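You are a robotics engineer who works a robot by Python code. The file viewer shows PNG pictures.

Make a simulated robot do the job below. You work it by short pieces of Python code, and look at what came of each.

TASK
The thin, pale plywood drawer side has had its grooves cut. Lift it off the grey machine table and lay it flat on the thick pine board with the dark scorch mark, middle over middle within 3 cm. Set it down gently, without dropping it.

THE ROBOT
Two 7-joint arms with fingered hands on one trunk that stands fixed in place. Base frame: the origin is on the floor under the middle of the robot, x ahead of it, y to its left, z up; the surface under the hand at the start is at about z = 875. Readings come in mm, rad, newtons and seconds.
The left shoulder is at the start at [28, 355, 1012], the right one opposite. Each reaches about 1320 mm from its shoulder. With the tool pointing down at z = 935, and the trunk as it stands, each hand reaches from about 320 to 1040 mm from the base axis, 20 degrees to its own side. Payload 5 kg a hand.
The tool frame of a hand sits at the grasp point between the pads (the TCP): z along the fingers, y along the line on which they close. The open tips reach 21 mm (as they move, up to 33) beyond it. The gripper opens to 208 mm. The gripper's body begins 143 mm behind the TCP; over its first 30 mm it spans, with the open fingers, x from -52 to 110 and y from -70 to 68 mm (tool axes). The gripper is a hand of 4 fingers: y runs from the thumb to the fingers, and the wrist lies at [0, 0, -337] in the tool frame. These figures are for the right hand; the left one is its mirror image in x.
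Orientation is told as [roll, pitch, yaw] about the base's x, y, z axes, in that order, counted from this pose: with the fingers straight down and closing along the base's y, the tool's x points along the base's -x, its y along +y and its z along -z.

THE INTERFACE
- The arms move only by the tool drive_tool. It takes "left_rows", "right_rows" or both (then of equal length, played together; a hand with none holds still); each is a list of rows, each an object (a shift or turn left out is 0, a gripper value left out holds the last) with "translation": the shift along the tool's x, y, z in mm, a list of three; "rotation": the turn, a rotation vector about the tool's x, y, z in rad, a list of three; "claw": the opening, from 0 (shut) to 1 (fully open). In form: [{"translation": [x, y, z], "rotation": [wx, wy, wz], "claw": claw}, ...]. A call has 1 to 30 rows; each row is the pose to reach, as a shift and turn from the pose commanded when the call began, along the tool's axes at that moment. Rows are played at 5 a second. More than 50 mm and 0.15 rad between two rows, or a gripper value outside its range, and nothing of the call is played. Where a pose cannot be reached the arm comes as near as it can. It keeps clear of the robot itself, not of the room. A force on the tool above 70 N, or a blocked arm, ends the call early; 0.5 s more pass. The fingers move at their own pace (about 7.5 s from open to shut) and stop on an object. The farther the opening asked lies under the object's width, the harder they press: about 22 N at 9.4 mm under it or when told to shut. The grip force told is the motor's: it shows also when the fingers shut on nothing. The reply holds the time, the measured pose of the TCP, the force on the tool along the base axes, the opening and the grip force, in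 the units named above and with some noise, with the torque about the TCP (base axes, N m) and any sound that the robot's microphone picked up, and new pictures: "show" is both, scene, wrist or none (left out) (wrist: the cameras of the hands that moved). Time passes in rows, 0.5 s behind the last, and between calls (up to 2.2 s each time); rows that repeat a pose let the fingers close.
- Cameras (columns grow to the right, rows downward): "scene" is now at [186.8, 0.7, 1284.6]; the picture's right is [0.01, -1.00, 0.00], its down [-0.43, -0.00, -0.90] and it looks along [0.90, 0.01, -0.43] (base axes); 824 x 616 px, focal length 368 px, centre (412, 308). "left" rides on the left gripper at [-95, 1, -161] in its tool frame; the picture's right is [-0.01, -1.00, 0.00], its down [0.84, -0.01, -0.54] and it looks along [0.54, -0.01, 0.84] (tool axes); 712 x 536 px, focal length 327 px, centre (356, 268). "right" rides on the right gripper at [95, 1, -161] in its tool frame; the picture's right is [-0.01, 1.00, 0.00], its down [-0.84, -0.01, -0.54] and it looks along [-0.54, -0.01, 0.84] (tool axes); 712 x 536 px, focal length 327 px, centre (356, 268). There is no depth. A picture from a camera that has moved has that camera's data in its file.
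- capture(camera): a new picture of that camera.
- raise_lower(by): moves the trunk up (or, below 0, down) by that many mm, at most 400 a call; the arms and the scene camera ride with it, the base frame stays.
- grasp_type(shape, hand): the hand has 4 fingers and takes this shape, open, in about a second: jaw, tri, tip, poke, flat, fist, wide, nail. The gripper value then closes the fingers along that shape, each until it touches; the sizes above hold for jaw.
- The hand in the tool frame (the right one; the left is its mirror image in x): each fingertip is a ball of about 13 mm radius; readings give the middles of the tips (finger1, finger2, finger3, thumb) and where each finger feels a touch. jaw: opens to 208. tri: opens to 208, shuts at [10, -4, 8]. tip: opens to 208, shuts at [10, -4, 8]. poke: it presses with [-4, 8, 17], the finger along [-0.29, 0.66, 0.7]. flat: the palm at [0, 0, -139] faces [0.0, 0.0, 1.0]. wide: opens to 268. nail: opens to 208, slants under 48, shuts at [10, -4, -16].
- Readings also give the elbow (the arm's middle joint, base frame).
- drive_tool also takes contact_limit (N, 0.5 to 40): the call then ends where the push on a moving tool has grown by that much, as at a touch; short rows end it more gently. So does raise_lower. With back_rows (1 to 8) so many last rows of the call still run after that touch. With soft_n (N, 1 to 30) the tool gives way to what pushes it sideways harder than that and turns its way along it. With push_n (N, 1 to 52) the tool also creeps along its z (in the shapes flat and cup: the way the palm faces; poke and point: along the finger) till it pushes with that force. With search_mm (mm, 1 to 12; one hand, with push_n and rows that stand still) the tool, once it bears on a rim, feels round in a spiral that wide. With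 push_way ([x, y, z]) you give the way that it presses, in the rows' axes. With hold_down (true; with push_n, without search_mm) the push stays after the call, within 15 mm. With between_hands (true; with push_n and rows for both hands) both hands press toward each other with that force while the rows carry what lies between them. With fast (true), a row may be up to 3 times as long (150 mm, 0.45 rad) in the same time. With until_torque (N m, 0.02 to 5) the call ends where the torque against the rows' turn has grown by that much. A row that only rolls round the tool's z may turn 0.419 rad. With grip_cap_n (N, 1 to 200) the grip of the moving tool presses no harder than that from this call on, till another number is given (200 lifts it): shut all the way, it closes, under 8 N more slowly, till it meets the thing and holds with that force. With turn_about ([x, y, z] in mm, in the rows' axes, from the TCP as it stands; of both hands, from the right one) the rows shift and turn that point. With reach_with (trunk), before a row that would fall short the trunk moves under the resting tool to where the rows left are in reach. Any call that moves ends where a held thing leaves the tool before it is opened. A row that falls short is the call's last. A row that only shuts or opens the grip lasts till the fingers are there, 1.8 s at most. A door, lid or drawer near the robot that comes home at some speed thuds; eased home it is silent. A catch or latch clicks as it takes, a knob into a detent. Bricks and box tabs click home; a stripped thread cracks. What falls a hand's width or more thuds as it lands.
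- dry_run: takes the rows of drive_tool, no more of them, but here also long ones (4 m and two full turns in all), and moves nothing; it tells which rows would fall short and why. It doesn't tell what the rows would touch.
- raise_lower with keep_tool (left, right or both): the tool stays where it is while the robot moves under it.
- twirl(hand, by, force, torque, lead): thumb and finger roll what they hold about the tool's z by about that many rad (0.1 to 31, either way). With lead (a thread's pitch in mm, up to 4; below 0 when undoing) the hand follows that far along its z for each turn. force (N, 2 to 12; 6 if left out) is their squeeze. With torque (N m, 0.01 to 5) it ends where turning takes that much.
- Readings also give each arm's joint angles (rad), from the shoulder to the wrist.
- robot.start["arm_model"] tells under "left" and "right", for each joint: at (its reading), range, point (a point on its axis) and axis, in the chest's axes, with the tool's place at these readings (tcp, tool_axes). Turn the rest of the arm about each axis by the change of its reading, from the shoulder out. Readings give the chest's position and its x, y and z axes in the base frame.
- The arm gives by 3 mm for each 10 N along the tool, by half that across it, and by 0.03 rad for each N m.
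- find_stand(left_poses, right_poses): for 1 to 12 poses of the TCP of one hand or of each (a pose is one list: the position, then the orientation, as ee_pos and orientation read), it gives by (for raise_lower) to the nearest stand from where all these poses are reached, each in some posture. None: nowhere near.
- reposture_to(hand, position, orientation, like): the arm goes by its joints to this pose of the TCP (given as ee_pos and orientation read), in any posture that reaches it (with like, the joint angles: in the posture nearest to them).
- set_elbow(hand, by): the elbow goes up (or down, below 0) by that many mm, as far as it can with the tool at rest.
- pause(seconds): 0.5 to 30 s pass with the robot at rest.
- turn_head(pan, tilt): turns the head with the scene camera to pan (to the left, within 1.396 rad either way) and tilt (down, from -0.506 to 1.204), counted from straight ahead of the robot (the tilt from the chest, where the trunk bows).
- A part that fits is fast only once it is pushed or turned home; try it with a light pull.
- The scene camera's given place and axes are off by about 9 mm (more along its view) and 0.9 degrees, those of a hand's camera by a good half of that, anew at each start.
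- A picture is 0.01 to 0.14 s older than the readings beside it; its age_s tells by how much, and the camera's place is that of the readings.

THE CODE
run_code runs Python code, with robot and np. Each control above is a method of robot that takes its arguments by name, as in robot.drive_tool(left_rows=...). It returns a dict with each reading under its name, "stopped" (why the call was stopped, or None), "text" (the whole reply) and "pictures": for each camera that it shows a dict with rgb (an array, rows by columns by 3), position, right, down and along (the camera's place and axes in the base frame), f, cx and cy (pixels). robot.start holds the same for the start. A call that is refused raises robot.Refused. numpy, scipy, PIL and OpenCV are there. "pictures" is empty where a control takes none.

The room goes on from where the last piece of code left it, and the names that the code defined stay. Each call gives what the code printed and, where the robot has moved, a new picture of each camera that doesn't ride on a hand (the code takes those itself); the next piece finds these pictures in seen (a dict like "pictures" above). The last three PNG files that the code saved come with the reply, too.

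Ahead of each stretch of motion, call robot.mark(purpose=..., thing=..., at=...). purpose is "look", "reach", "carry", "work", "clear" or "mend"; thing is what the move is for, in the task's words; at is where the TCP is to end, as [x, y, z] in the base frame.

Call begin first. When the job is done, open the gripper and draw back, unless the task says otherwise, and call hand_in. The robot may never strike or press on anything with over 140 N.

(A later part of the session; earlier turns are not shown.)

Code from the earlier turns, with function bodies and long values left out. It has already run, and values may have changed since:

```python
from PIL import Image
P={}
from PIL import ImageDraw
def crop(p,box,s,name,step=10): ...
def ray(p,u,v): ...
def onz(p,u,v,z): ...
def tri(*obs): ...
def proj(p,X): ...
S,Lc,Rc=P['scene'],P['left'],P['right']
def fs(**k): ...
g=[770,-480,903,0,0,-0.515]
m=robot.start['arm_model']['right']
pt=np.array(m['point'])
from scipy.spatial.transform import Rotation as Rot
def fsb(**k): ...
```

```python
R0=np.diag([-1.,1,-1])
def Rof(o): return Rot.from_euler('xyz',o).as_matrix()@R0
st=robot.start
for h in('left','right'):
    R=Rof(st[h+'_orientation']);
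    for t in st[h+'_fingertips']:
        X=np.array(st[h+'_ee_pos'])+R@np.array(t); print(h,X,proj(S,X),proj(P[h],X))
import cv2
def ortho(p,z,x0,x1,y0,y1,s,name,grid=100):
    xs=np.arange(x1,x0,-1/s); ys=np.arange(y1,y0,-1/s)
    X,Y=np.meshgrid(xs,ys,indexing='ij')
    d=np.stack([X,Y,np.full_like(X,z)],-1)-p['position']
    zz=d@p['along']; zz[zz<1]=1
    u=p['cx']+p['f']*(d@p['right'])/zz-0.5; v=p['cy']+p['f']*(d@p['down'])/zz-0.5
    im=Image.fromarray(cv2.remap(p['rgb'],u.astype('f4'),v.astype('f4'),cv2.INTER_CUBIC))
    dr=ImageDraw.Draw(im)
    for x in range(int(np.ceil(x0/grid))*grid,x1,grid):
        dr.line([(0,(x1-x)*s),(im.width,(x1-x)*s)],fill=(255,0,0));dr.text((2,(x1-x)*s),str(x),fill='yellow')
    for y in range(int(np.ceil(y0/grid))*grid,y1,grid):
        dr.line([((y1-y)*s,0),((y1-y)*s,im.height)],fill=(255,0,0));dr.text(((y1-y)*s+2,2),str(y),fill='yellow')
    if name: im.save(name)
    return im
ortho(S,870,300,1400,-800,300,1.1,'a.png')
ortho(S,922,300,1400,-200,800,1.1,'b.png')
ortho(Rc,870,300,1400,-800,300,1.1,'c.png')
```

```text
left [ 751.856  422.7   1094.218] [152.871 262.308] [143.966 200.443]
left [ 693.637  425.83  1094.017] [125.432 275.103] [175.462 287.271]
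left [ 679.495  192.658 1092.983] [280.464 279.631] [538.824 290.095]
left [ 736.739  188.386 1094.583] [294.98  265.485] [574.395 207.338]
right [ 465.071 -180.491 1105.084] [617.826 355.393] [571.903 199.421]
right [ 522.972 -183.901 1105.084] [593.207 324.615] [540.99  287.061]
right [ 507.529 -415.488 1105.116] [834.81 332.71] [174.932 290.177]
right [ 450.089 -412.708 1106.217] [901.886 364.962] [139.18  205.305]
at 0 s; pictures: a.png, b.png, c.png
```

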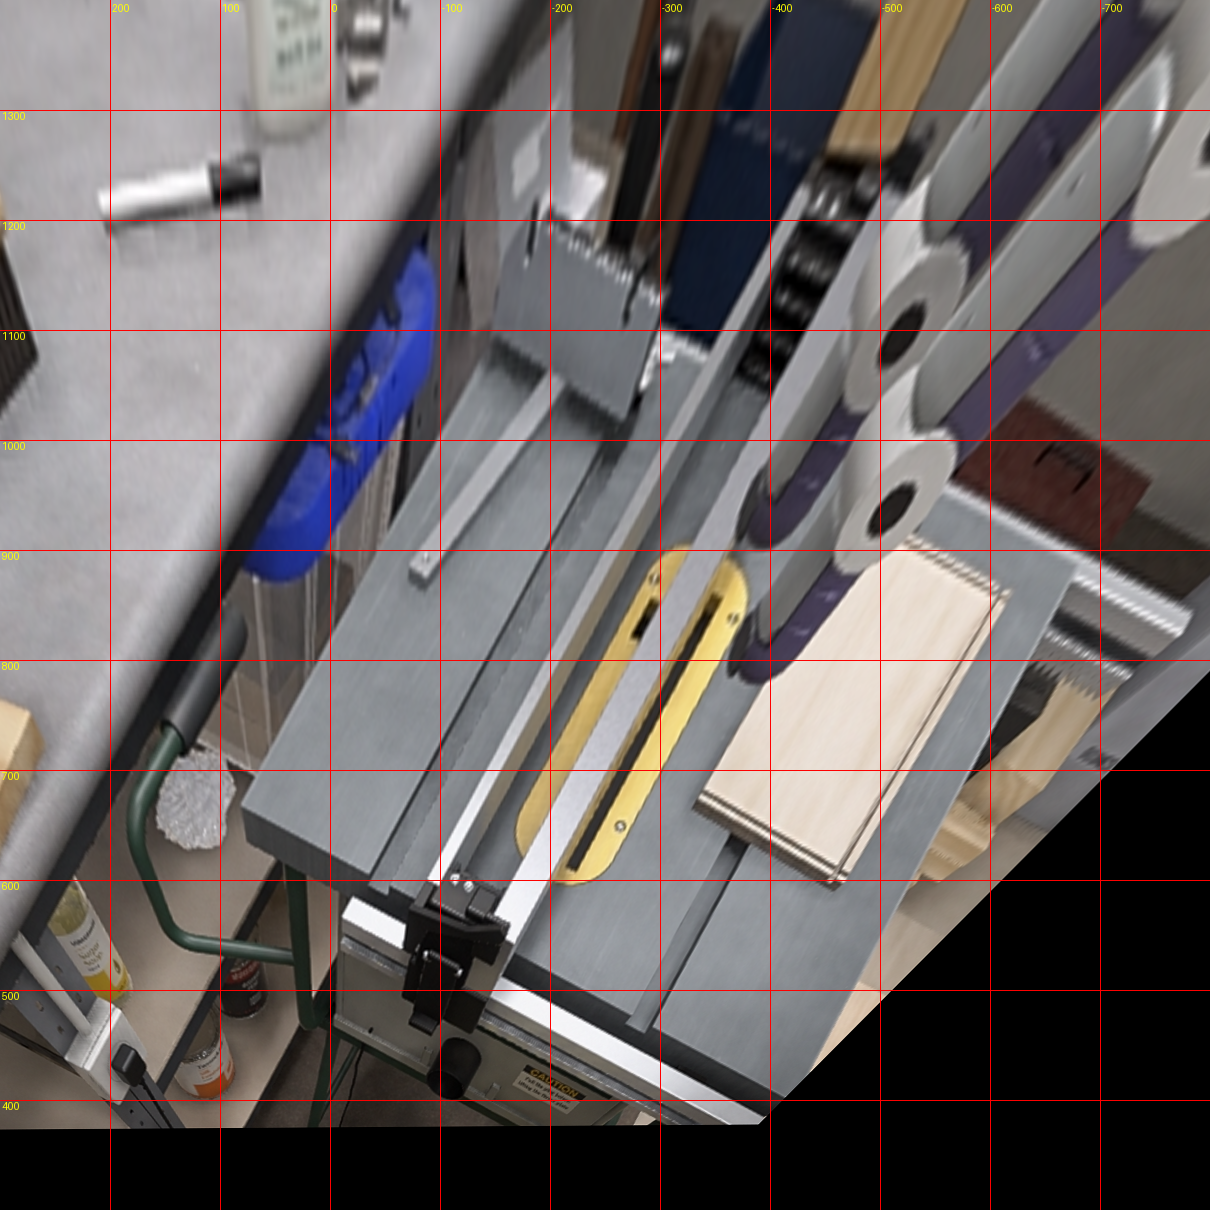

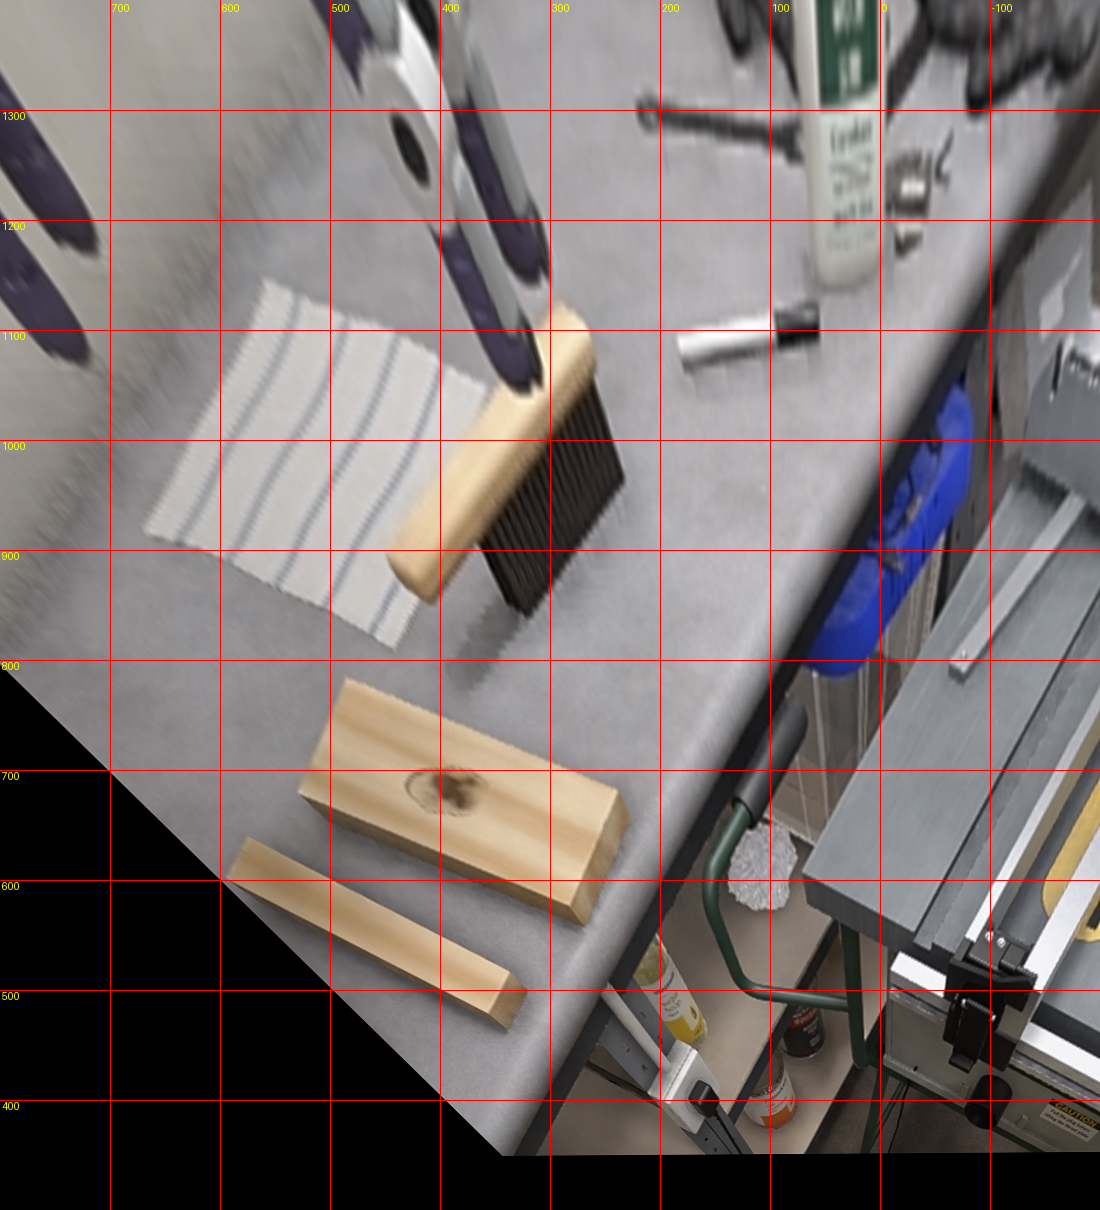

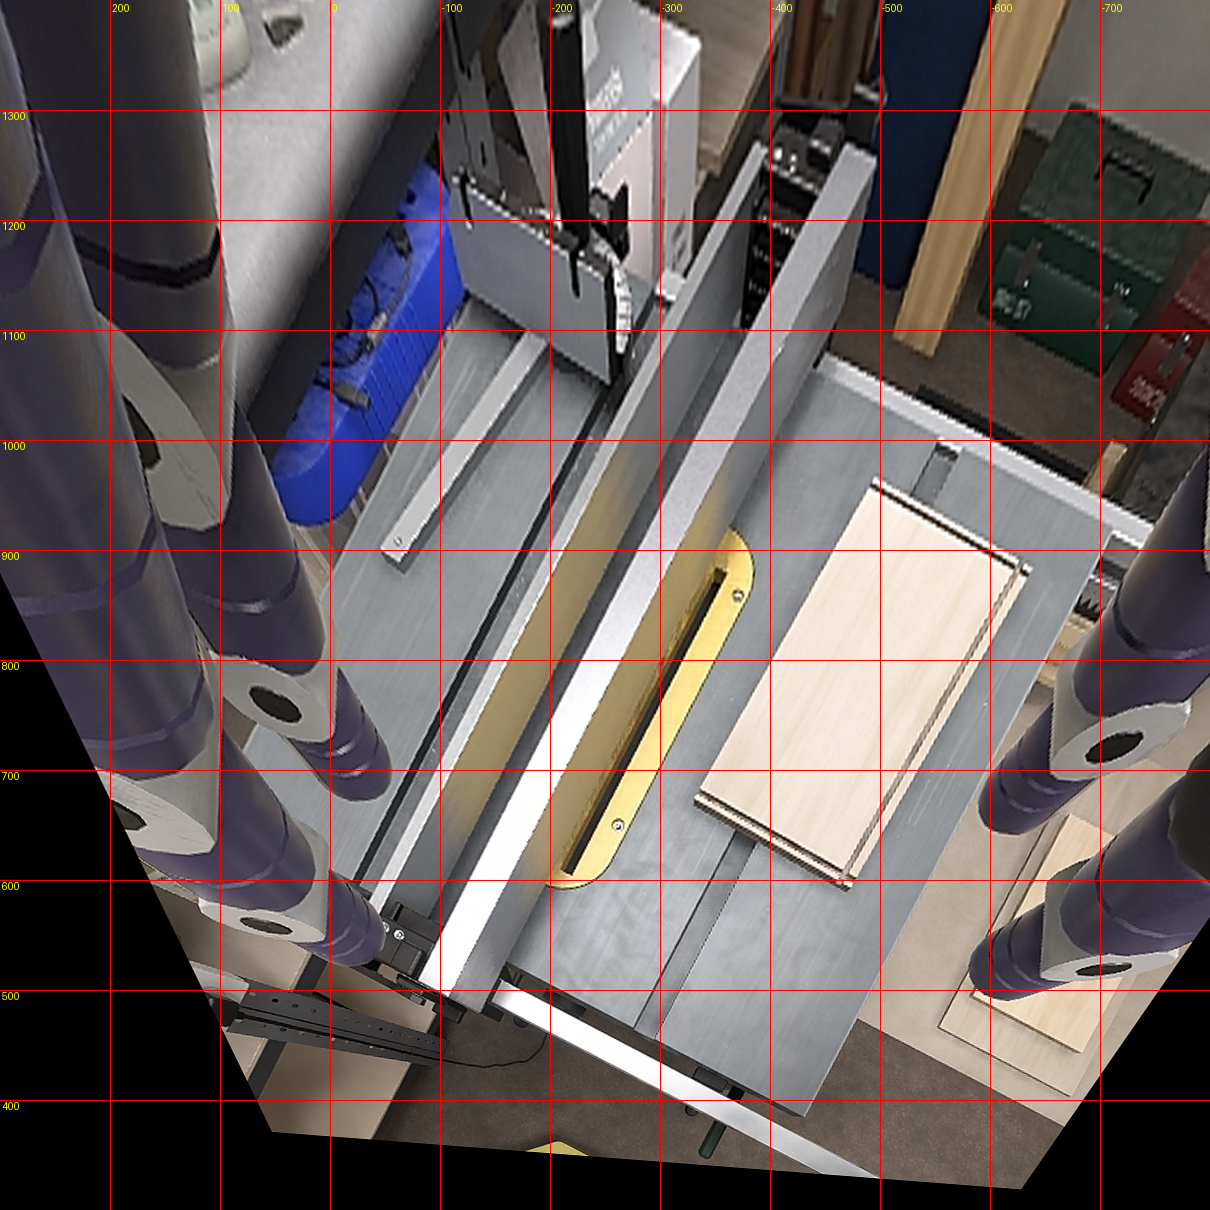

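```python
from scipy import ndimage as ndi
from scipy.optimize import least_squares
def avgpic(c,n=4):
    ps=[robot.capture(camera=c)['pictures'][c] for _ in range(n)]
    p=dict(ps[0]); p['rgb']=np.mean([q['rgb'].astype(float) for q in ps],0).round().astype('u1')
    for k in('position','right','down','along'): p[k]=np.mean([q[k] for q in ps],0)
    return p
def edgepts(p,a,b,w=5,n=40,sign=0,ch=None):
    im=p['rgb'].astype(float); g=im.mean(2) if ch is None else im@np.array(ch)
    a=np.array(a,float);b=np.array(b,float);t=(b-a)/np.linalg.norm(b-a);nn=np.array([-t[1],t[0]])
    out=[];ss=np.arange(-w,w+.01,.1)
    for f in np.linspace(0,1,n):
        c=a+(b-a)*f; prof=0
        for k in(-2,-1,0,1,2):
            q=c[None]+ss[:,None]*nn+k*t-0.5
            prof=prof+ndi.map_coordinates(g,[q[:,1],q[:,0]],order=1,mode='nearest')
        d=ndi.gaussian_filter1d(prof,6,order=1,mode='nearest'); d=np.abs(d) if sign==0 else d*sign
        out.append(c+ss[np.argmax(d)]*nn)
    return np.array(out)
def undist(p,q,k):
    x=(q-[p['cx'],p['cy']])/p['f']; return x*(1+k*(x**2).sum(-1,keepdims=True))
def lres(x):
    c=x.mean(0);u,s,vt=np.linalg.svd(x-c); n=vt[1]*np.sign(vt[1]@[.3,.7]); return (x-c)@n
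tests={'scene':[((15,612),(300,392)),((535,492),(820,597)),((728,345),(822,547))],
'right':[((195,3),(470,139)),((220,68),(183,285)),((535,165),(318,478))],
'left':[((578,5),(262,488)),((178,144),(418,225))]}
for c,ls in tests.items():
    for a,b in ls:
        e=edgepts(P[c],a,b,w=4,n=25)
        r0=lres(undist(P[c],e,0))*P[c]['f']
        f=least_squares(lambda k:lres(undist(P[c],e,k[0]))*P[c]['f'],[0.],loss='soft_l1',f_scale=.3)
        print(c,a,b,f.x,np.round(r0,1),np.median(np.abs(f.fun)))
```

```text
scene (15, 612) (300, 392) [-0.149] [ 0.   0.  -0.1  0.1  0.1 -0.   0.  -0.2 -0.4 -0.2  0.1  0.1  0.   0.1 -0.   0.   1.  -0.2 -0.1  0.1 -0.   0.  -0.1 -0.2 -0.1] 0.055777909192718425
scene (535, 492) (820, 597) [0.083] [-2.6 -2.2 -1.8 -1.3 -0.8 -0.4  0.1  0.6  1.1  1.6  2.1  2.5  2.8  3.   3.1  3.3 -0.1  0.2 -3.4 -3.2 -0.5  0.1 -0.6 -2.5 -1. ] 1.2635400188066304
scene (728, 345) (822, 547) [-0.084] [-2.4 -0.5 -0.2 -0.3 -0.2 -0.1  0.1  0.3  2.   0.5  0.7 -1.9  1.1  1.1  0.4 -2.9  1.7  1.7  1.8  1.7  1.7  1.7 -0.6 -4.8 -2.7] 0.5921494253727932
right (195, 3) (470, 139) [0.] [ 0.   0.1  0.   0.1 -0.  -0.1 -0.  -0.1 -0.2 -0.   0.   0.1 -0.   0.  -0.   0.   0.   0.2  0.   0.1 -0.  -0.1 -0.  -0.1  0. ] 0.03545874626849808
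right (220, 68) (183, 285) [-0.048] [ 0.1  0.1 -0.1 -0.2 -0.4 -0.4 -0.5 -0.5 -0.6 -0.7  1.   0.9  0.8  0.8  0.5  0.4  0.4  0.2  0.1 -0.  -0.2 -0.3 -0.4 -0.5 -0.5] 0.19645545716238574
right (535, 165) (318, 478) [-0.005] [ 0.  -0.   0.1  0.1  0.1  0.   0.   0.   0.  -0.1 -0.  -0.  -0.  -0.1 -0.1  0.  -0.1 -0.1 -0.  -0.  -0.1  0.   0.1  0.1  0.1] 0.042204545497335016
left (578, 5) (262, 488) [-0.] [-0.1 -0.1 -0.  -0.  -0.   0.2  0.1  0.2  0.1  0.1  0.2  0.2  0.1 -0.1 -0.9 -1.7  0.4  0.4  0.5  0.5  0.7  0.6 -2.5  0.5  0.6] 0.21152883963739616
left (178, 144) (418, 225) [0.011] [ 0.  -0.1  0.1 -0.   0.1  0.   0.  -0.  -0.   0.  -0.1 -0.  -0.  -0.1  0.  -0.   0.1 -0.1  0.  -0.  -0.  -0.1  0.   0.1  0.2] 0.03533932113278749
at 0 s; pictures: none, as the robot has not moved
```

```python
S=avgpic('scene');Lc=avgpic('left');Rc=avgpic('right')
crop(S,(355,270,620,480),5,'a.png')
crop(Rc,(290,200,540,500),5,'b.png')
crop(S,(440,420,700,560),5,'c.png')
```

```text
at 0 s; pictures: a.png, b.png, c.png
```

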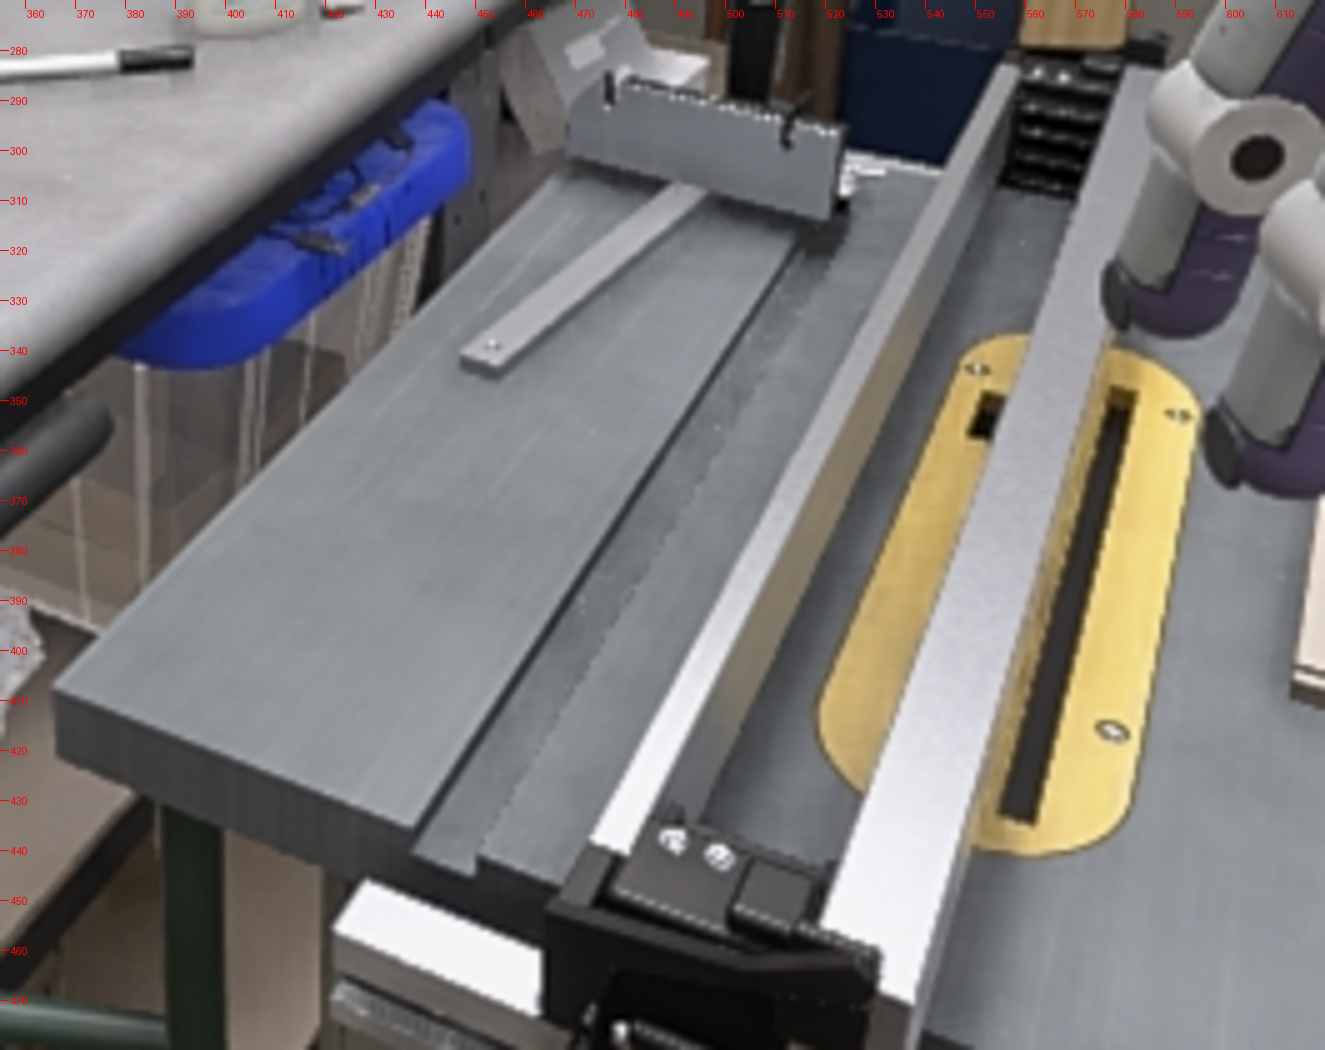

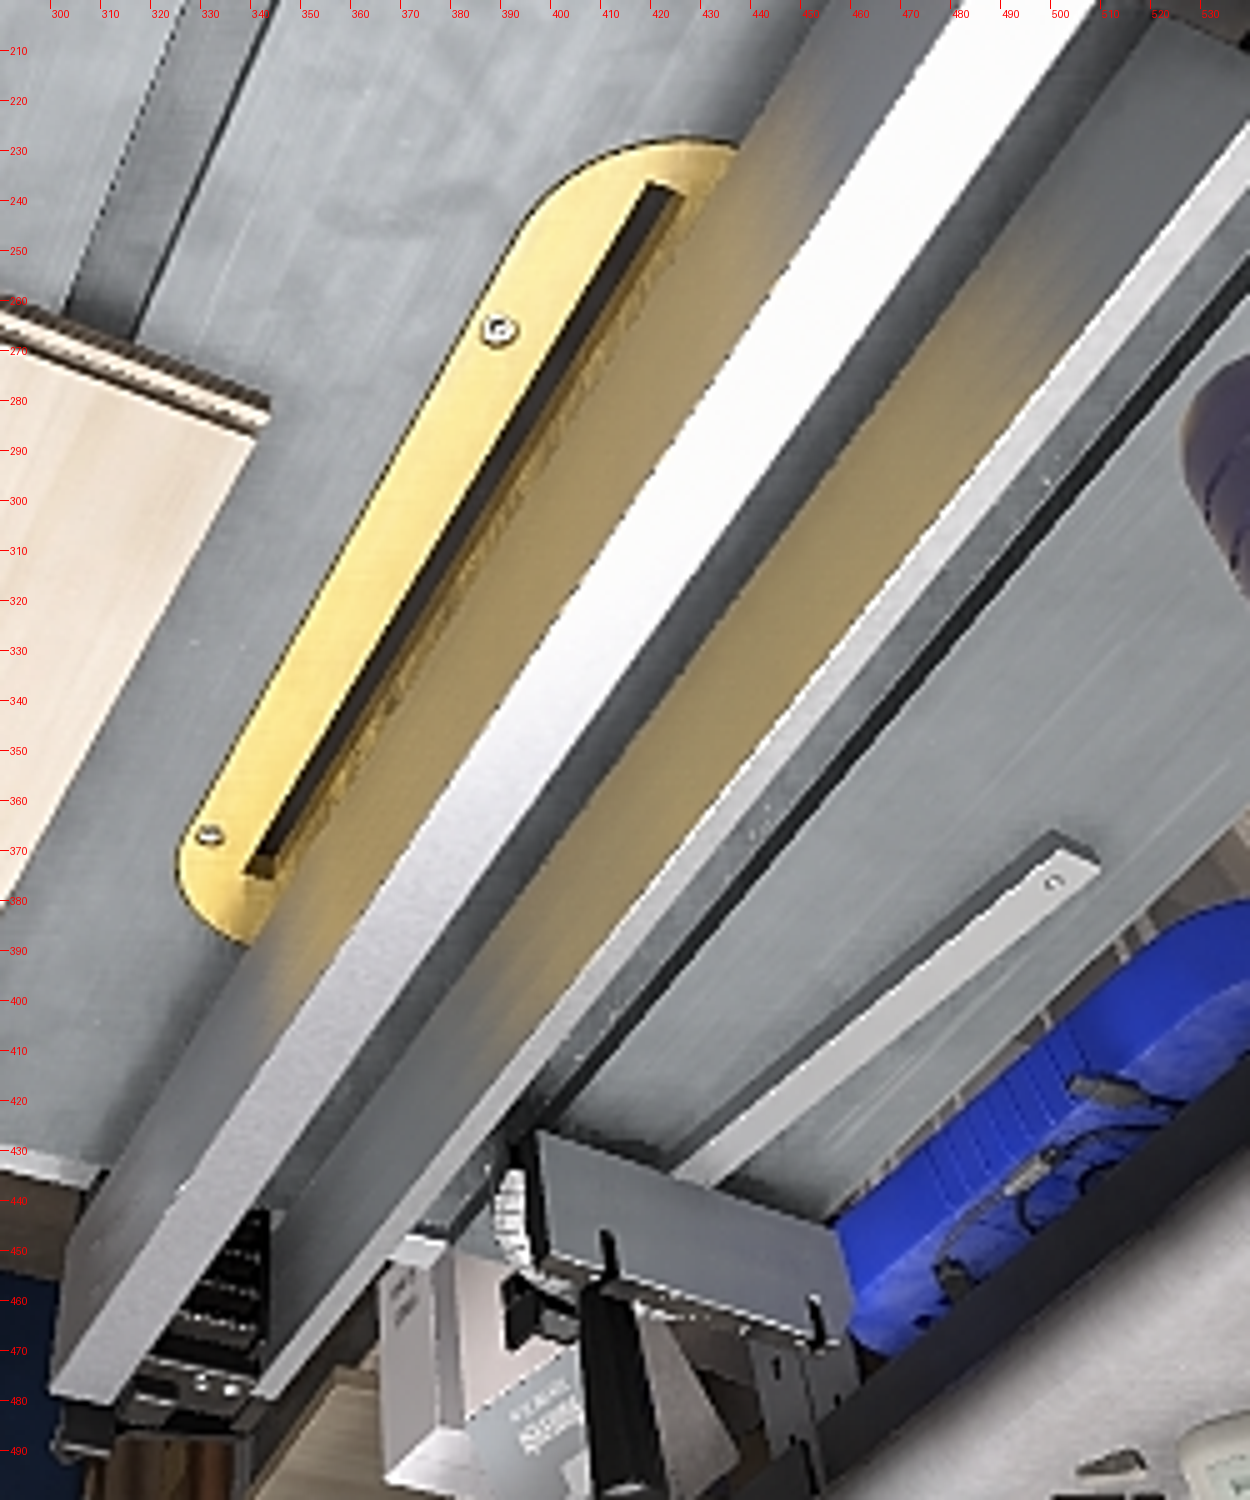

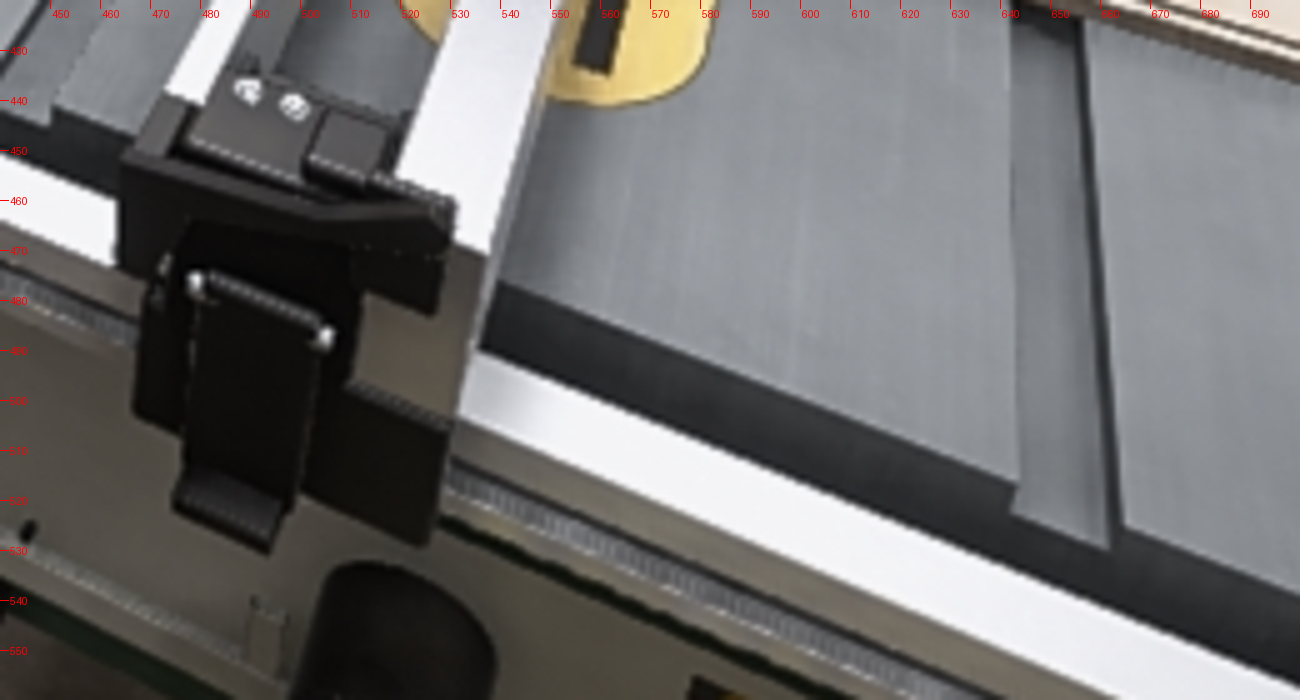

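```python
crop(Rc,(340,105,580,225),6,'a.png')
crop(Lc,(120,0,560,380),3,'b.png',20)
crop(S,(0,270,330,500),4,'c.png',20)
```

```text
at 0 s; pictures: a.png, b.png, c.png
```

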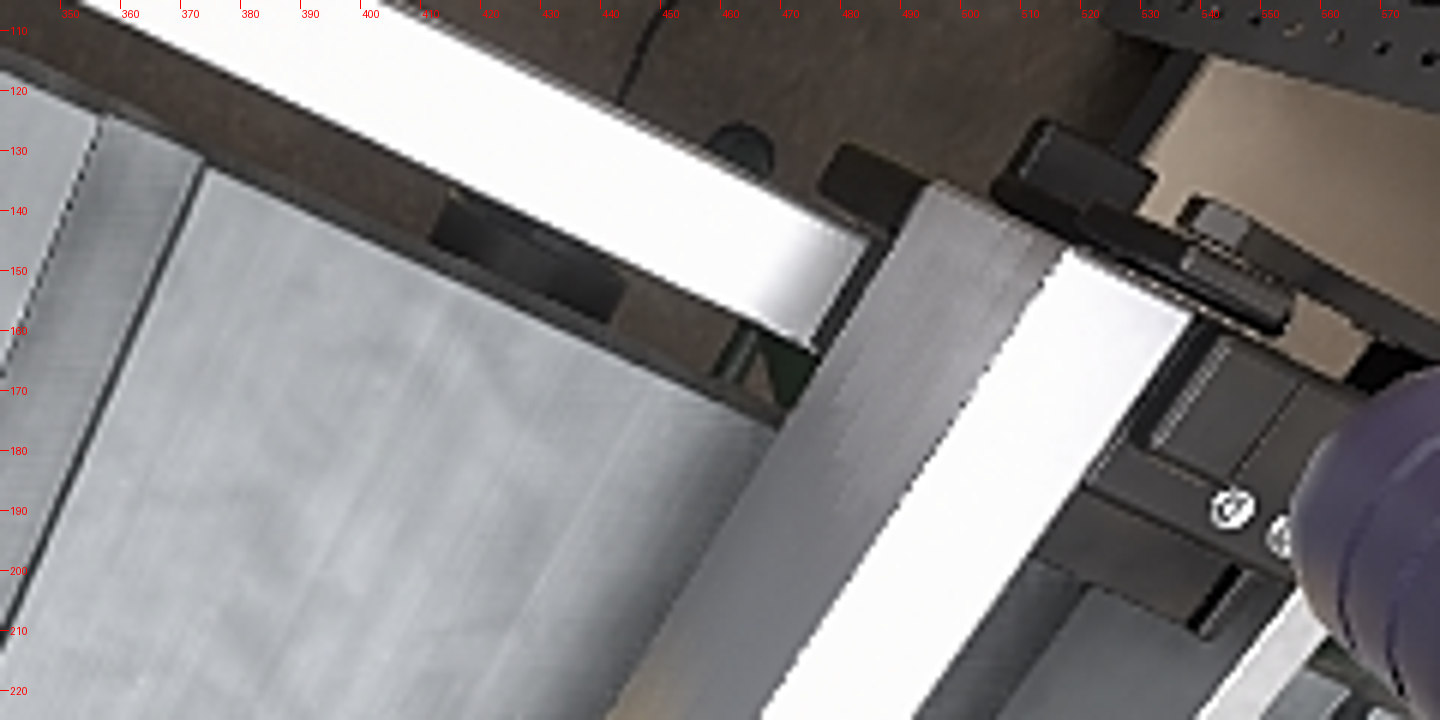

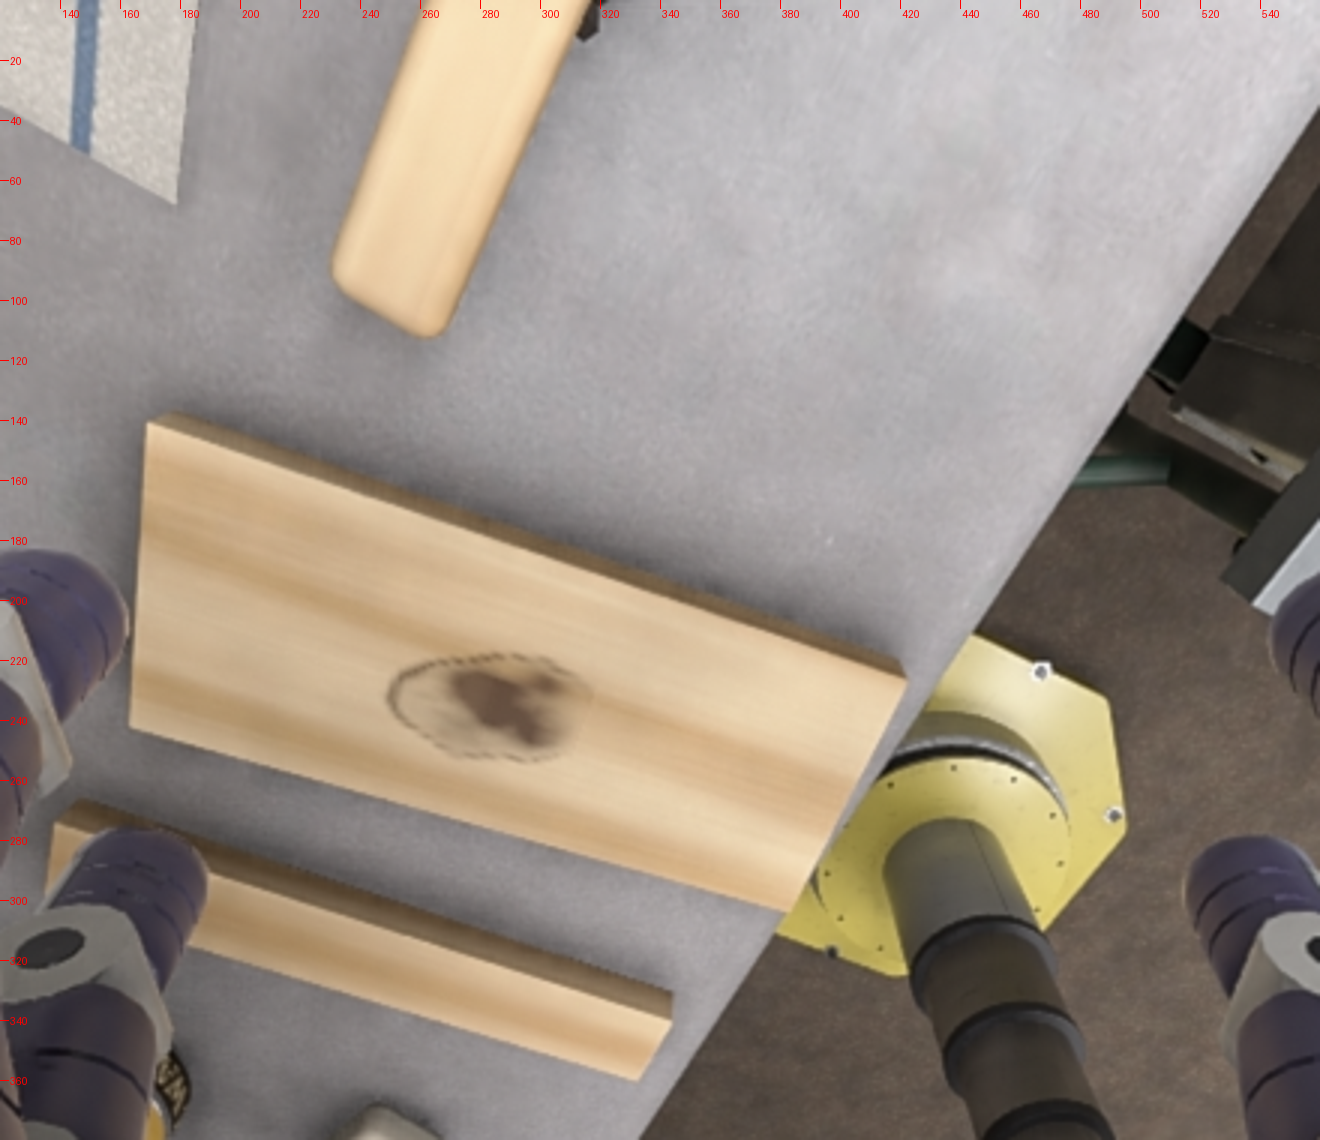

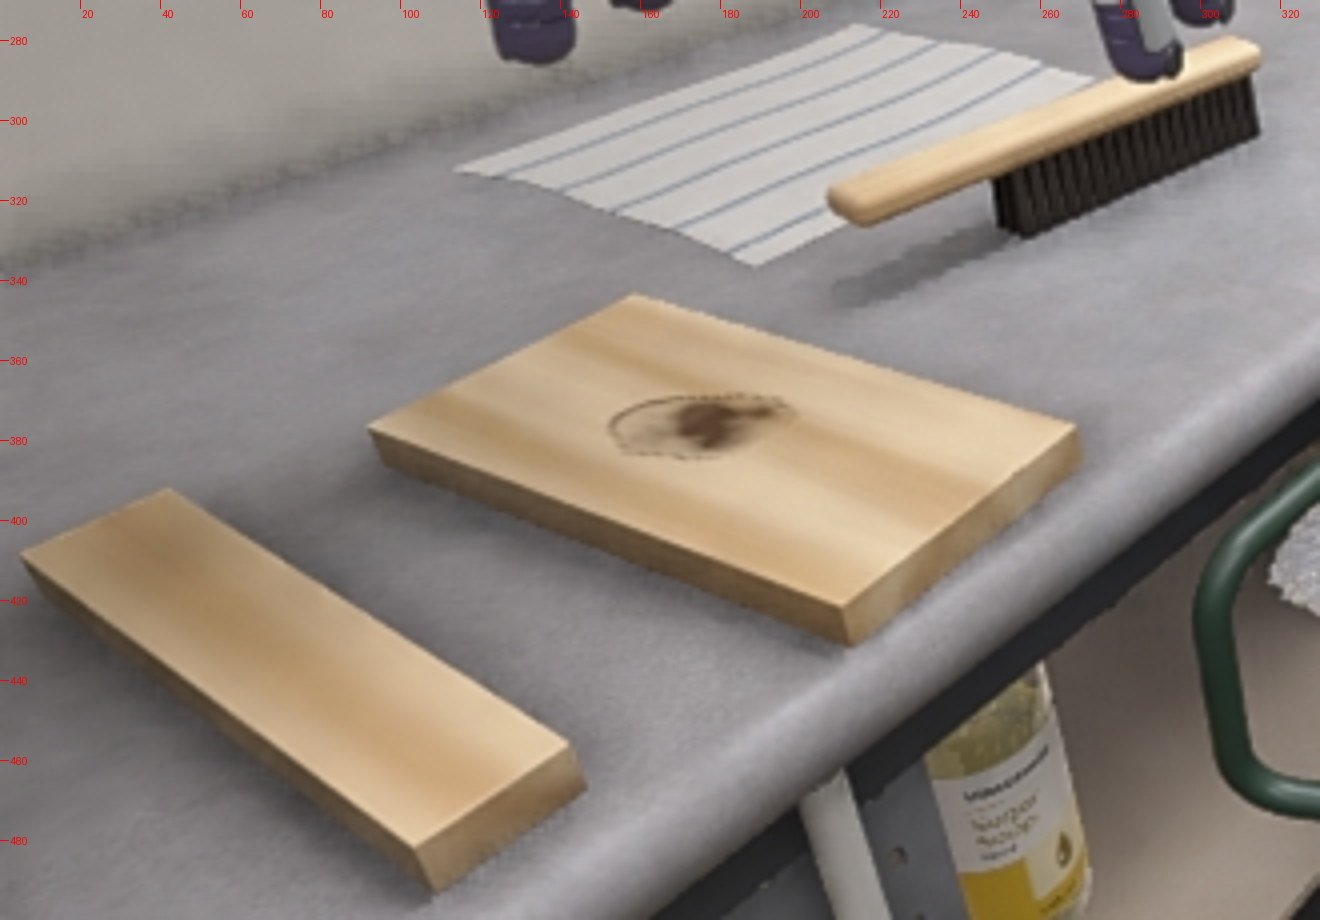

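```python
def corr(p,c):
    M=np.array([p['right'],p['down'],p['along']],float).T
    u,s,vt=np.linalg.svd(M);M=u@vt
    q=dict(p); q['position']=np.array(p['position'])+M@c[:3]
    M2=M@Rot.from_rotvec(c[3:6]).as_matrix()
    q['right'],q['down'],q['along']=M2.T
    if len(c)>6: q['f']=p['f']*(1+c[6])
    return q
V={'S':('scene',S),'L':('left',Lc),'R':('right',Rc)}
obs={
'plyNL':('zp',{'S':(613.3,405.8),'R':(344,282.5)}),
'plyNR':('zp',{'S':(728.7,441.2),'R':(236.2,241.7)}),
'plyFR':('zp',{'S':(705.5,347.3),'R':(192.2,383.8)}),
'plyFL':('zp',{'R':(277,407)}),
'plyNLb':('zt',{'S':(613.2,409.6),'R':(343.8,279)}),
'plyNRb':('zt',{'S':(726.7,444.8),'R':(238.5,238.7)}),
'scrN':('zt',{'S':(577.4,416.2),'R':(389.7,265.9)}),
'scrF':('zt',{'S':(590.7,352.8),'R':(331.9,367)}),
'slotL':('zt',{'S':(643.6,516.6),'R':(374.3,132.8)}),
'slotR':('zt',{'S':(664.8,524.8),'R':(356.5,124.7)}),
'kerfN':('zt',{'S':(561.8,434.8),'R':(419.6,236)}),
'tabFR':('zt',{'S':(724.8,341.8),'R':(162.3,396.3)}),
'tabNL':('zt',{'S':(365.6,407.6)}),
'tabNR':('zt',{'R':(221.5,62.5)}),
'tabNLb':(None,{'S':(366.4,420.6),'L':(527,192.7)}),
'barscr':(None,{'S':(453.4,339),'R':(500.8,376.2)}),
'mitreB':(None,{'S':(520.6,314.2),'R':(397.4,426)}),
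'fenceN':('zf',{'S':(537.7,470.6),'R':(518.3,146.3)}),
'fenceF':('zf',{'S':(580.3,283.2),'R':(312.3,480.4)}),
'fscrew':(None,{'S':(498.8,441.1),'R':(545.4,189.7)}),
'fscrew2':(None,{'S':(562.4,284.6),'R':(336.2,477.6)}),
'pineFL':('zq',{'S':(158.3,343.2),'L':(169,140.8)}),
'pineFR':('zq',{'S':(269,376.2),'L':(422.5,226.7)}),
'pineNR':('zq',{'S':(210.5,421.7),'L':(381.8,304.2)}),
'pineNL':('zq',{'S':(91.7,376.8),'L':(163.2,242.2)}),
'pineFRb':('zb',{'S':(270.8,386.5),'L':(419.3,220)}),
'cloth':(None,{'S':(188.8,336.6),'L':(179,68.3)}),
'st1':('zs',{'S':(42,391.8),'L':(138,273.7)}),
'st2':('zs',{'S':(142.2,455.8),'L':(344,341)}),
'st3':('zs',{'S':(103.5,482),'L':(332.5,360)}),
'st2b':('zb',{'S':(147,467),'L':(344,331)}),
}
def tipsW(r,h):
    return np.array(r[h+'_ee_pos'])+np.array(r[h+'_fingertips'])@Rof(r[h+'_orientation']).T
nomR=np.array([[29,117,8],[-29,117,8],[-29,-117,8],[29,-117,8.]])
TL=np.array(st['left_ee_pos'])+(nomR*[-1,1,1])@Rof(st['left_orientation']).T
TR=np.array(st['right_ee_pos'])+nomR@Rof(st['right_orientation']).T
known=[('S',TL[0],(160.5,263)),('S',TL[1],(133.5,275.5)),('S',TL[2],(285.8,281)),('S',TL[3],(300,268)),('S',TR[0],(614,356)),('S',TR[1],(591,325.5))]
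sil=[('L',TL[0],(162.5,207)),('L',TL[1],(189.5,294)),('L',TL[2],(514.3,296)),('L',TL[3],(543.5,211)),
     ('R',TR[0],(555.3,192)),('R',TR[1],(526,288)),('R',TR[2],(177,296)),('R',TR[3],(140.5,203))]
cams=['scene','left','right']
def BA(fsig=1e-4,zprior={},verbose=True):
    levels=sorted({o[0] for o in obs.values() if o[0]}); names=list(obs)
    X0=[]
    for n in names:
        o=obs[n][1]
        X0.append(tri(*[(V[k][1],*uv) for k,uv in o.items()])[0] if len(o)>1 else onz(V[list(o)[0]][1],*list(o.values())[0],875))
    z0=[np.mean([X0[i][2] for i,n in enumerate(names) if obs[n][0]==l]) for l in levels]
    x0=np.r_[np.zeros(21),z0,np.ravel(X0)]
    def unpack(x):
        return {c:x[7*i:7*i+7] for i,c in enumerate(cams)},dict(zip(levels,x[21:21+len(levels)])),dict(zip(names,x[21+len(levels):].reshape(-1,3)))
    def res(x):
        C,Z,X=unpack(x); W={k:corr(p,C[c]) for k,(c,p) in V.items()}; r=[]
        for c in cams:
            s=1 if c=='scene' else .6
            r+=list(C[c]/np.array([5*s,5*s,14*s,.01*s,.01*s,.01*s,fsig]))
        for n in names:
            l,o=obs[n]
            for k,uv in o.items(): r+=list((proj(W[k],X[n])-uv)/.5)
            if l: r.append((X[n][2]-Z[l])/.4)
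        for k,Xk,uv in known: r+=list((proj(W[k],Xk)-uv)/1.5)
        for k,Xk,uv in sil:
            o,d=ray(W[k],*uv); r.append((np.linalg.norm(np.cross(Xk-o,d))-13)/1.)
        for q in(['plyNL','plyNR','plyFR','plyFL'],['pineFL','pineFR','pineNR','pineNL']):
            a,b,c_,d=[X[k] for k in q]; r+=list((a-b+c_-d)[:2]/.7); r.append((np.linalg.norm(a-c_)-np.linalg.norm(b-d))/.7)
        for l,(z,s) in zprior.items(): r.append((Z[l]-z)/s)
        return np.array(r)
    f=least_squares(res,x0,x_scale='jac',loss='soft_l1',f_scale=2.)
    C,Z,X=unpack(f.x); W={k:corr(p,C[c]) for k,(c,p) in V.items()}
    print('cost',f.cost); print(C); print({k:round(v,1) for k,v in Z.items()})
    if verbose:
        for n in names: print(n,X[n].round(1),{k:(proj(W[k],X[n])-uv).round(1) for k,uv in obs[n][1].items()})
        print([ (proj(W[k],Xk)-uv).round(1) for k,Xk,uv in known])
    return C,Z,X,W
C,Z,X,W=BA(verbose=False)
C,Z,X,W=BA(fsig=.02)
```

```text
cost 18.28682859287883
{'scene': array([ -3.372,  -0.564, -12.685,   0.004,  -0.001,  -0.003,   0.   ]), 'left': array([ 1.19 , -3.576,  3.729,  0.008,  0.01 ,  0.001,  0.   ]), 'right': array([ 4.62 ,  1.959, 15.808,  0.014, -0.002,  0.009,  0.   ])}
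{'zb': np.float64(919.3), 'zf': np.float64(938.6), 'zp': np.float64(886.6), 'zq': np.float64(938.2), 'zs': np.float64(938.6), 'zt': np.float64(878.8)}
cost 14.928443587111389
{'scene': array([ -1.487,   0.577, -12.549,   0.005,  -0.005,  -0.004,   0.005]), 'left': array([ 0.97 , -4.506,  1.36 ,  0.007,  0.012, -0.001,  0.008]), 'right': array([ 4.181,  1.43 , 11.224,  0.006, -0.001,  0.007,  0.021])}
{'zb': np.float64(918.8), 'zf': np.float64(936.6), 'zp': np.float64(883.8), 'zq': np.float64(937.8), 'zs': np.float64(937.9), 'zt': np.float64(876.1)}
plyNL [ 661.6 -324.3  883.8] {'S': array([0.1, 0.1]), 'R': array([0.2, 0. ])}
plyNR [ 586.6 -455.8  883.8] {'S': array([-0.1, -0.2]), 'R': array([-0.2, -0.1])}
plyFR [ 849.7 -605.8  883.9] {'S': array([-0.2,  0.2]), 'R': array([-0.1,  0.1])}
plyFL [ 924.7 -474.1  883.9] {'R': array([-0.1, -0.1])}
plyNLb [ 660.9 -325.2  876.1] {'S': array([-0.1,  0.2]), 'R': array([-0.1,  0.1])}
plyNRb [ 586.4 -455.2  876.2] {'S': array([-0.3,  0.2]), 'R': array([-0.3,  0. ])}
scrN [ 644.7 -260.3  876.1] {'S': array([0., 0.]), 'R': array([0., 0.])}
scrF [ 837.4 -363.1  876.1] {'S': array([ 0.1, -0. ]), 'R': array([0.1, 0. ])}
slotL [ 471.8 -271.9  876. ] {'S': array([ 0.3, -0.1]), 'R': array([0.3, 0.1])}
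slotR [ 461.8 -290.8  876. ] {'S': array([ 0.1, -0.1]), 'R': array([ 0.1, -0. ])}
kerfN [ 602.6 -220.3  876.1] {'S': array([0. , 0.3]), 'R': array([0.1, 0.2])}
tabFR [ 887.3 -677.2  876.1] {'S': array([ 0., -0.]), 'R': array([0., 0.])}
tabNL [660.3  84.8 876.1] {'S': array([ 0., -0.])}
tabNR [ 393.8 -419.2  876.1] {'R': array([ 0., -0.])}
tabNLb [659.9  84.8 848.5] {'S': array([-0.,  0.]), 'L': array([ 0., -0.])}
barscr [875.3 -79.9 884.3] {'S': array([0. , 0.1]), 'R': array([0. , 0.1])}
mitreB [1000.  -256.8  885.2] {'S': array([-0.1, -0.2]), 'R': array([-0.1, -0.1])}
fenceN [ 483.7 -139.9  936.7] {'S': array([-0.2, -0. ]), 'R': array([-0.1, -0.1])}
fenceF [1081.7 -427.1  936.6] {'S': array([ 0.3, -0.2]), 'R': array([ 0.2, -0. ])}
fscrew [ 529.5 -104.4  935.7] {'S': array([0., 0.]), 'R': array([0., 0.])}
fscrew2 [1085.9 -382.   931. ] {'S': array([-0.1, -0.4]), 'R': array([-0.1, -0.2])}
pineFL [758.2 476.  937.9] {'S': array([0.4, 0.3]), 'L': array([-0.1,  0.1])}
pineFR [660.3 236.  937.8] {'S': array([ 0.1, -0. ]), 'L': array([-0.3, -0. ])}
pineNR [556.9 278.4 937.7] {'S': array([-0.5, -0.1]), 'L': array([ 0.8, -0.1])}
pineNL [654.7 518.2 937.8] {'S': array([-0.3, -0.1]), 'L': array([ 0.1, -0.2])}
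pineFRb [659.4 235.9 918.7] {'S': array([ 0.1, -0.3]), 'L': array([-0.1,  0.1])}
cloth [814.5 456.  920.3] {'S': array([0.1, 0. ]), 'L': array([-0.1,  0. ])}
st1 [615.6 561.5 938. ] {'S': array([-0.1,  0. ]), 'L': array([ 0. , -0.1])}
st2 [497.2 329.9 938. ] {'S': array([0. , 0.1]), 'L': array([-0. , -0.1])}
st3 [460.5 348.4 937.8] {'S': array([ 0.1, -0.1]), 'L': array([-0.1,  0.3])}
st2b [497.5 330.2 918.9] {'S': array([-0.1,  0.1]), 'L': array([ 0.1, -0.2])}
[array([0.5, 0.8]), array([1. , 0.5]), array([ 0.1, -0.2]), array([-0.2, -0.3]), array([-0. , -0.6]), array([0.1, 0.2])]
at 0 s; pictures: none, as the robot has not moved
```

```python
WS,WL,WR=W['S'],W['L'],W['R']
def plane(p,e):
    D=np.array([ray(p,*q)[1] for q in e]); n=np.linalg.svd(D)[2][2]
    for _ in range(3):
        r=D@n; k=np.abs(r)<max(2.5*np.median(np.abs(r)),3e-4); n=np.linalg.svd(D[k])[2][2]
    return n,n@p['position']
def line3(pa,ea,pb,eb,xs):
    n1,d1=plane(pa,ea);n2,d2=plane(pb,eb)
    return np.array([np.linalg.solve([n1,n2,[1,0,0]],[d1,d2,x]) for x in xs])
xs=[600,700,800,1000]
print('right rail, right edge',line3(WS,edgepts(S,(539.5,463),(570,358),w=2,sign=-1),WR,edgepts(Rc,(478,205),(352,393),w=3),xs))
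print('right rail, left edge',line3(WS,edgepts(S,(522,447),(575,298),w=3),WR,edgepts(Rc,(505,205),(325,462),w=3),xs))
print('left rail, right edge',line3(WS,edgepts(S,(482,436),(520,361),w=2),WR,edgepts(Rc,(536,227),(420,376),w=2),xs))
print('left rail, left edge',line3(WS,edgepts(S,(475,434),(516,357),w=2),WR,edgepts(Rc,(538,237),(420,385),w=2),xs))
print('brush tip',tri((WS,210,319),(WL,247,104)))
def rows_to(cur,poses):
    p0,Ra=cur; out=[]
    for q in poses:
        d={'translation':(Ra.T@(np.array(q[0])-p0)).tolist(),'rotation':Rot.from_matrix(Ra.T@q[1]).as_rotvec().tolist()}
        if len(q)>2 and q[2] is not None: d['claw']=float(q[2])
        out.append(d)
    return out
def cur(r,h): return np.array(r[h+'_ee_pos'],float),Rof(r[h+'_orientation'])
Y=lambda y:Rof([0,0,y])
print(robot.dry_run(right_rows=rows_to(cur(st,'right'),[([756,-465,950],Y(-.518)),([756,-465,906],Y(-.518)),([756,-465,1000],Y(-.518)),([720,-205,1000],Y(-.45)),([720,-205,967],Y(-.45)),([720,-205,1030],Y(-.45)),([560,-560,1080],Y(-.45))]))['text'])
print(fsb(left_poses=[[720,-205,960,0,0,-.45],[720,-205,1040,0,0,-.45],[657,377,960,0,0,1.18],[657,377,1060,0,0,1.18]]))
for z in (960,1000,1040): print(z,[fsb(left_poses=[[x,y,z,0,0,-.45]]) for x,y in((720,-205),(690,-190),(720,-30))])
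```

```text
right rail, right edge [[ 600.    -200.864  936.049]
 [ 700.    -253.36   935.273]
 [ 800.    -305.856  934.497]
 [1000.    -410.848  932.946]]
right rail, left edge [[ 600.    -174.04   938.26 ]
 [ 700.    -226.478  937.752]
 [ 800.    -278.916  937.245]
 [1000.    -383.792  936.23 ]]
left rail, right edge [[ 600.    -117.988  934.37 ]
 [ 700.    -170.482  933.866]
 [ 800.    -222.976  933.362]
 [1000.    -327.963  932.354]]
left rail, left edge [[ 600.    -106.928  935.151]
 [ 700.    -159.747  935.066]
 [ 800.    -212.566  934.981]
 [1000.    -318.204  934.811]]
brush tip (array([788.522, 387.407, 973.681]), [np.float64(0.5), np.float64(0.5)])
every row is in reach
right fingertips at the last pose, as now bent (base frame): [[585.0, -444.0, 1071.0], [637.0, -469.0, 1071.0], [536.0, -678.0, 1070.0], [483.0, -653.0, 1071.0]]
200.0
960 [200.0, 200.0, 200.0]
1000 [200.0, 200.0, 200.0]
1040 [200.0, 200.0, 200.0]
at 0 s; pictures: scene
```

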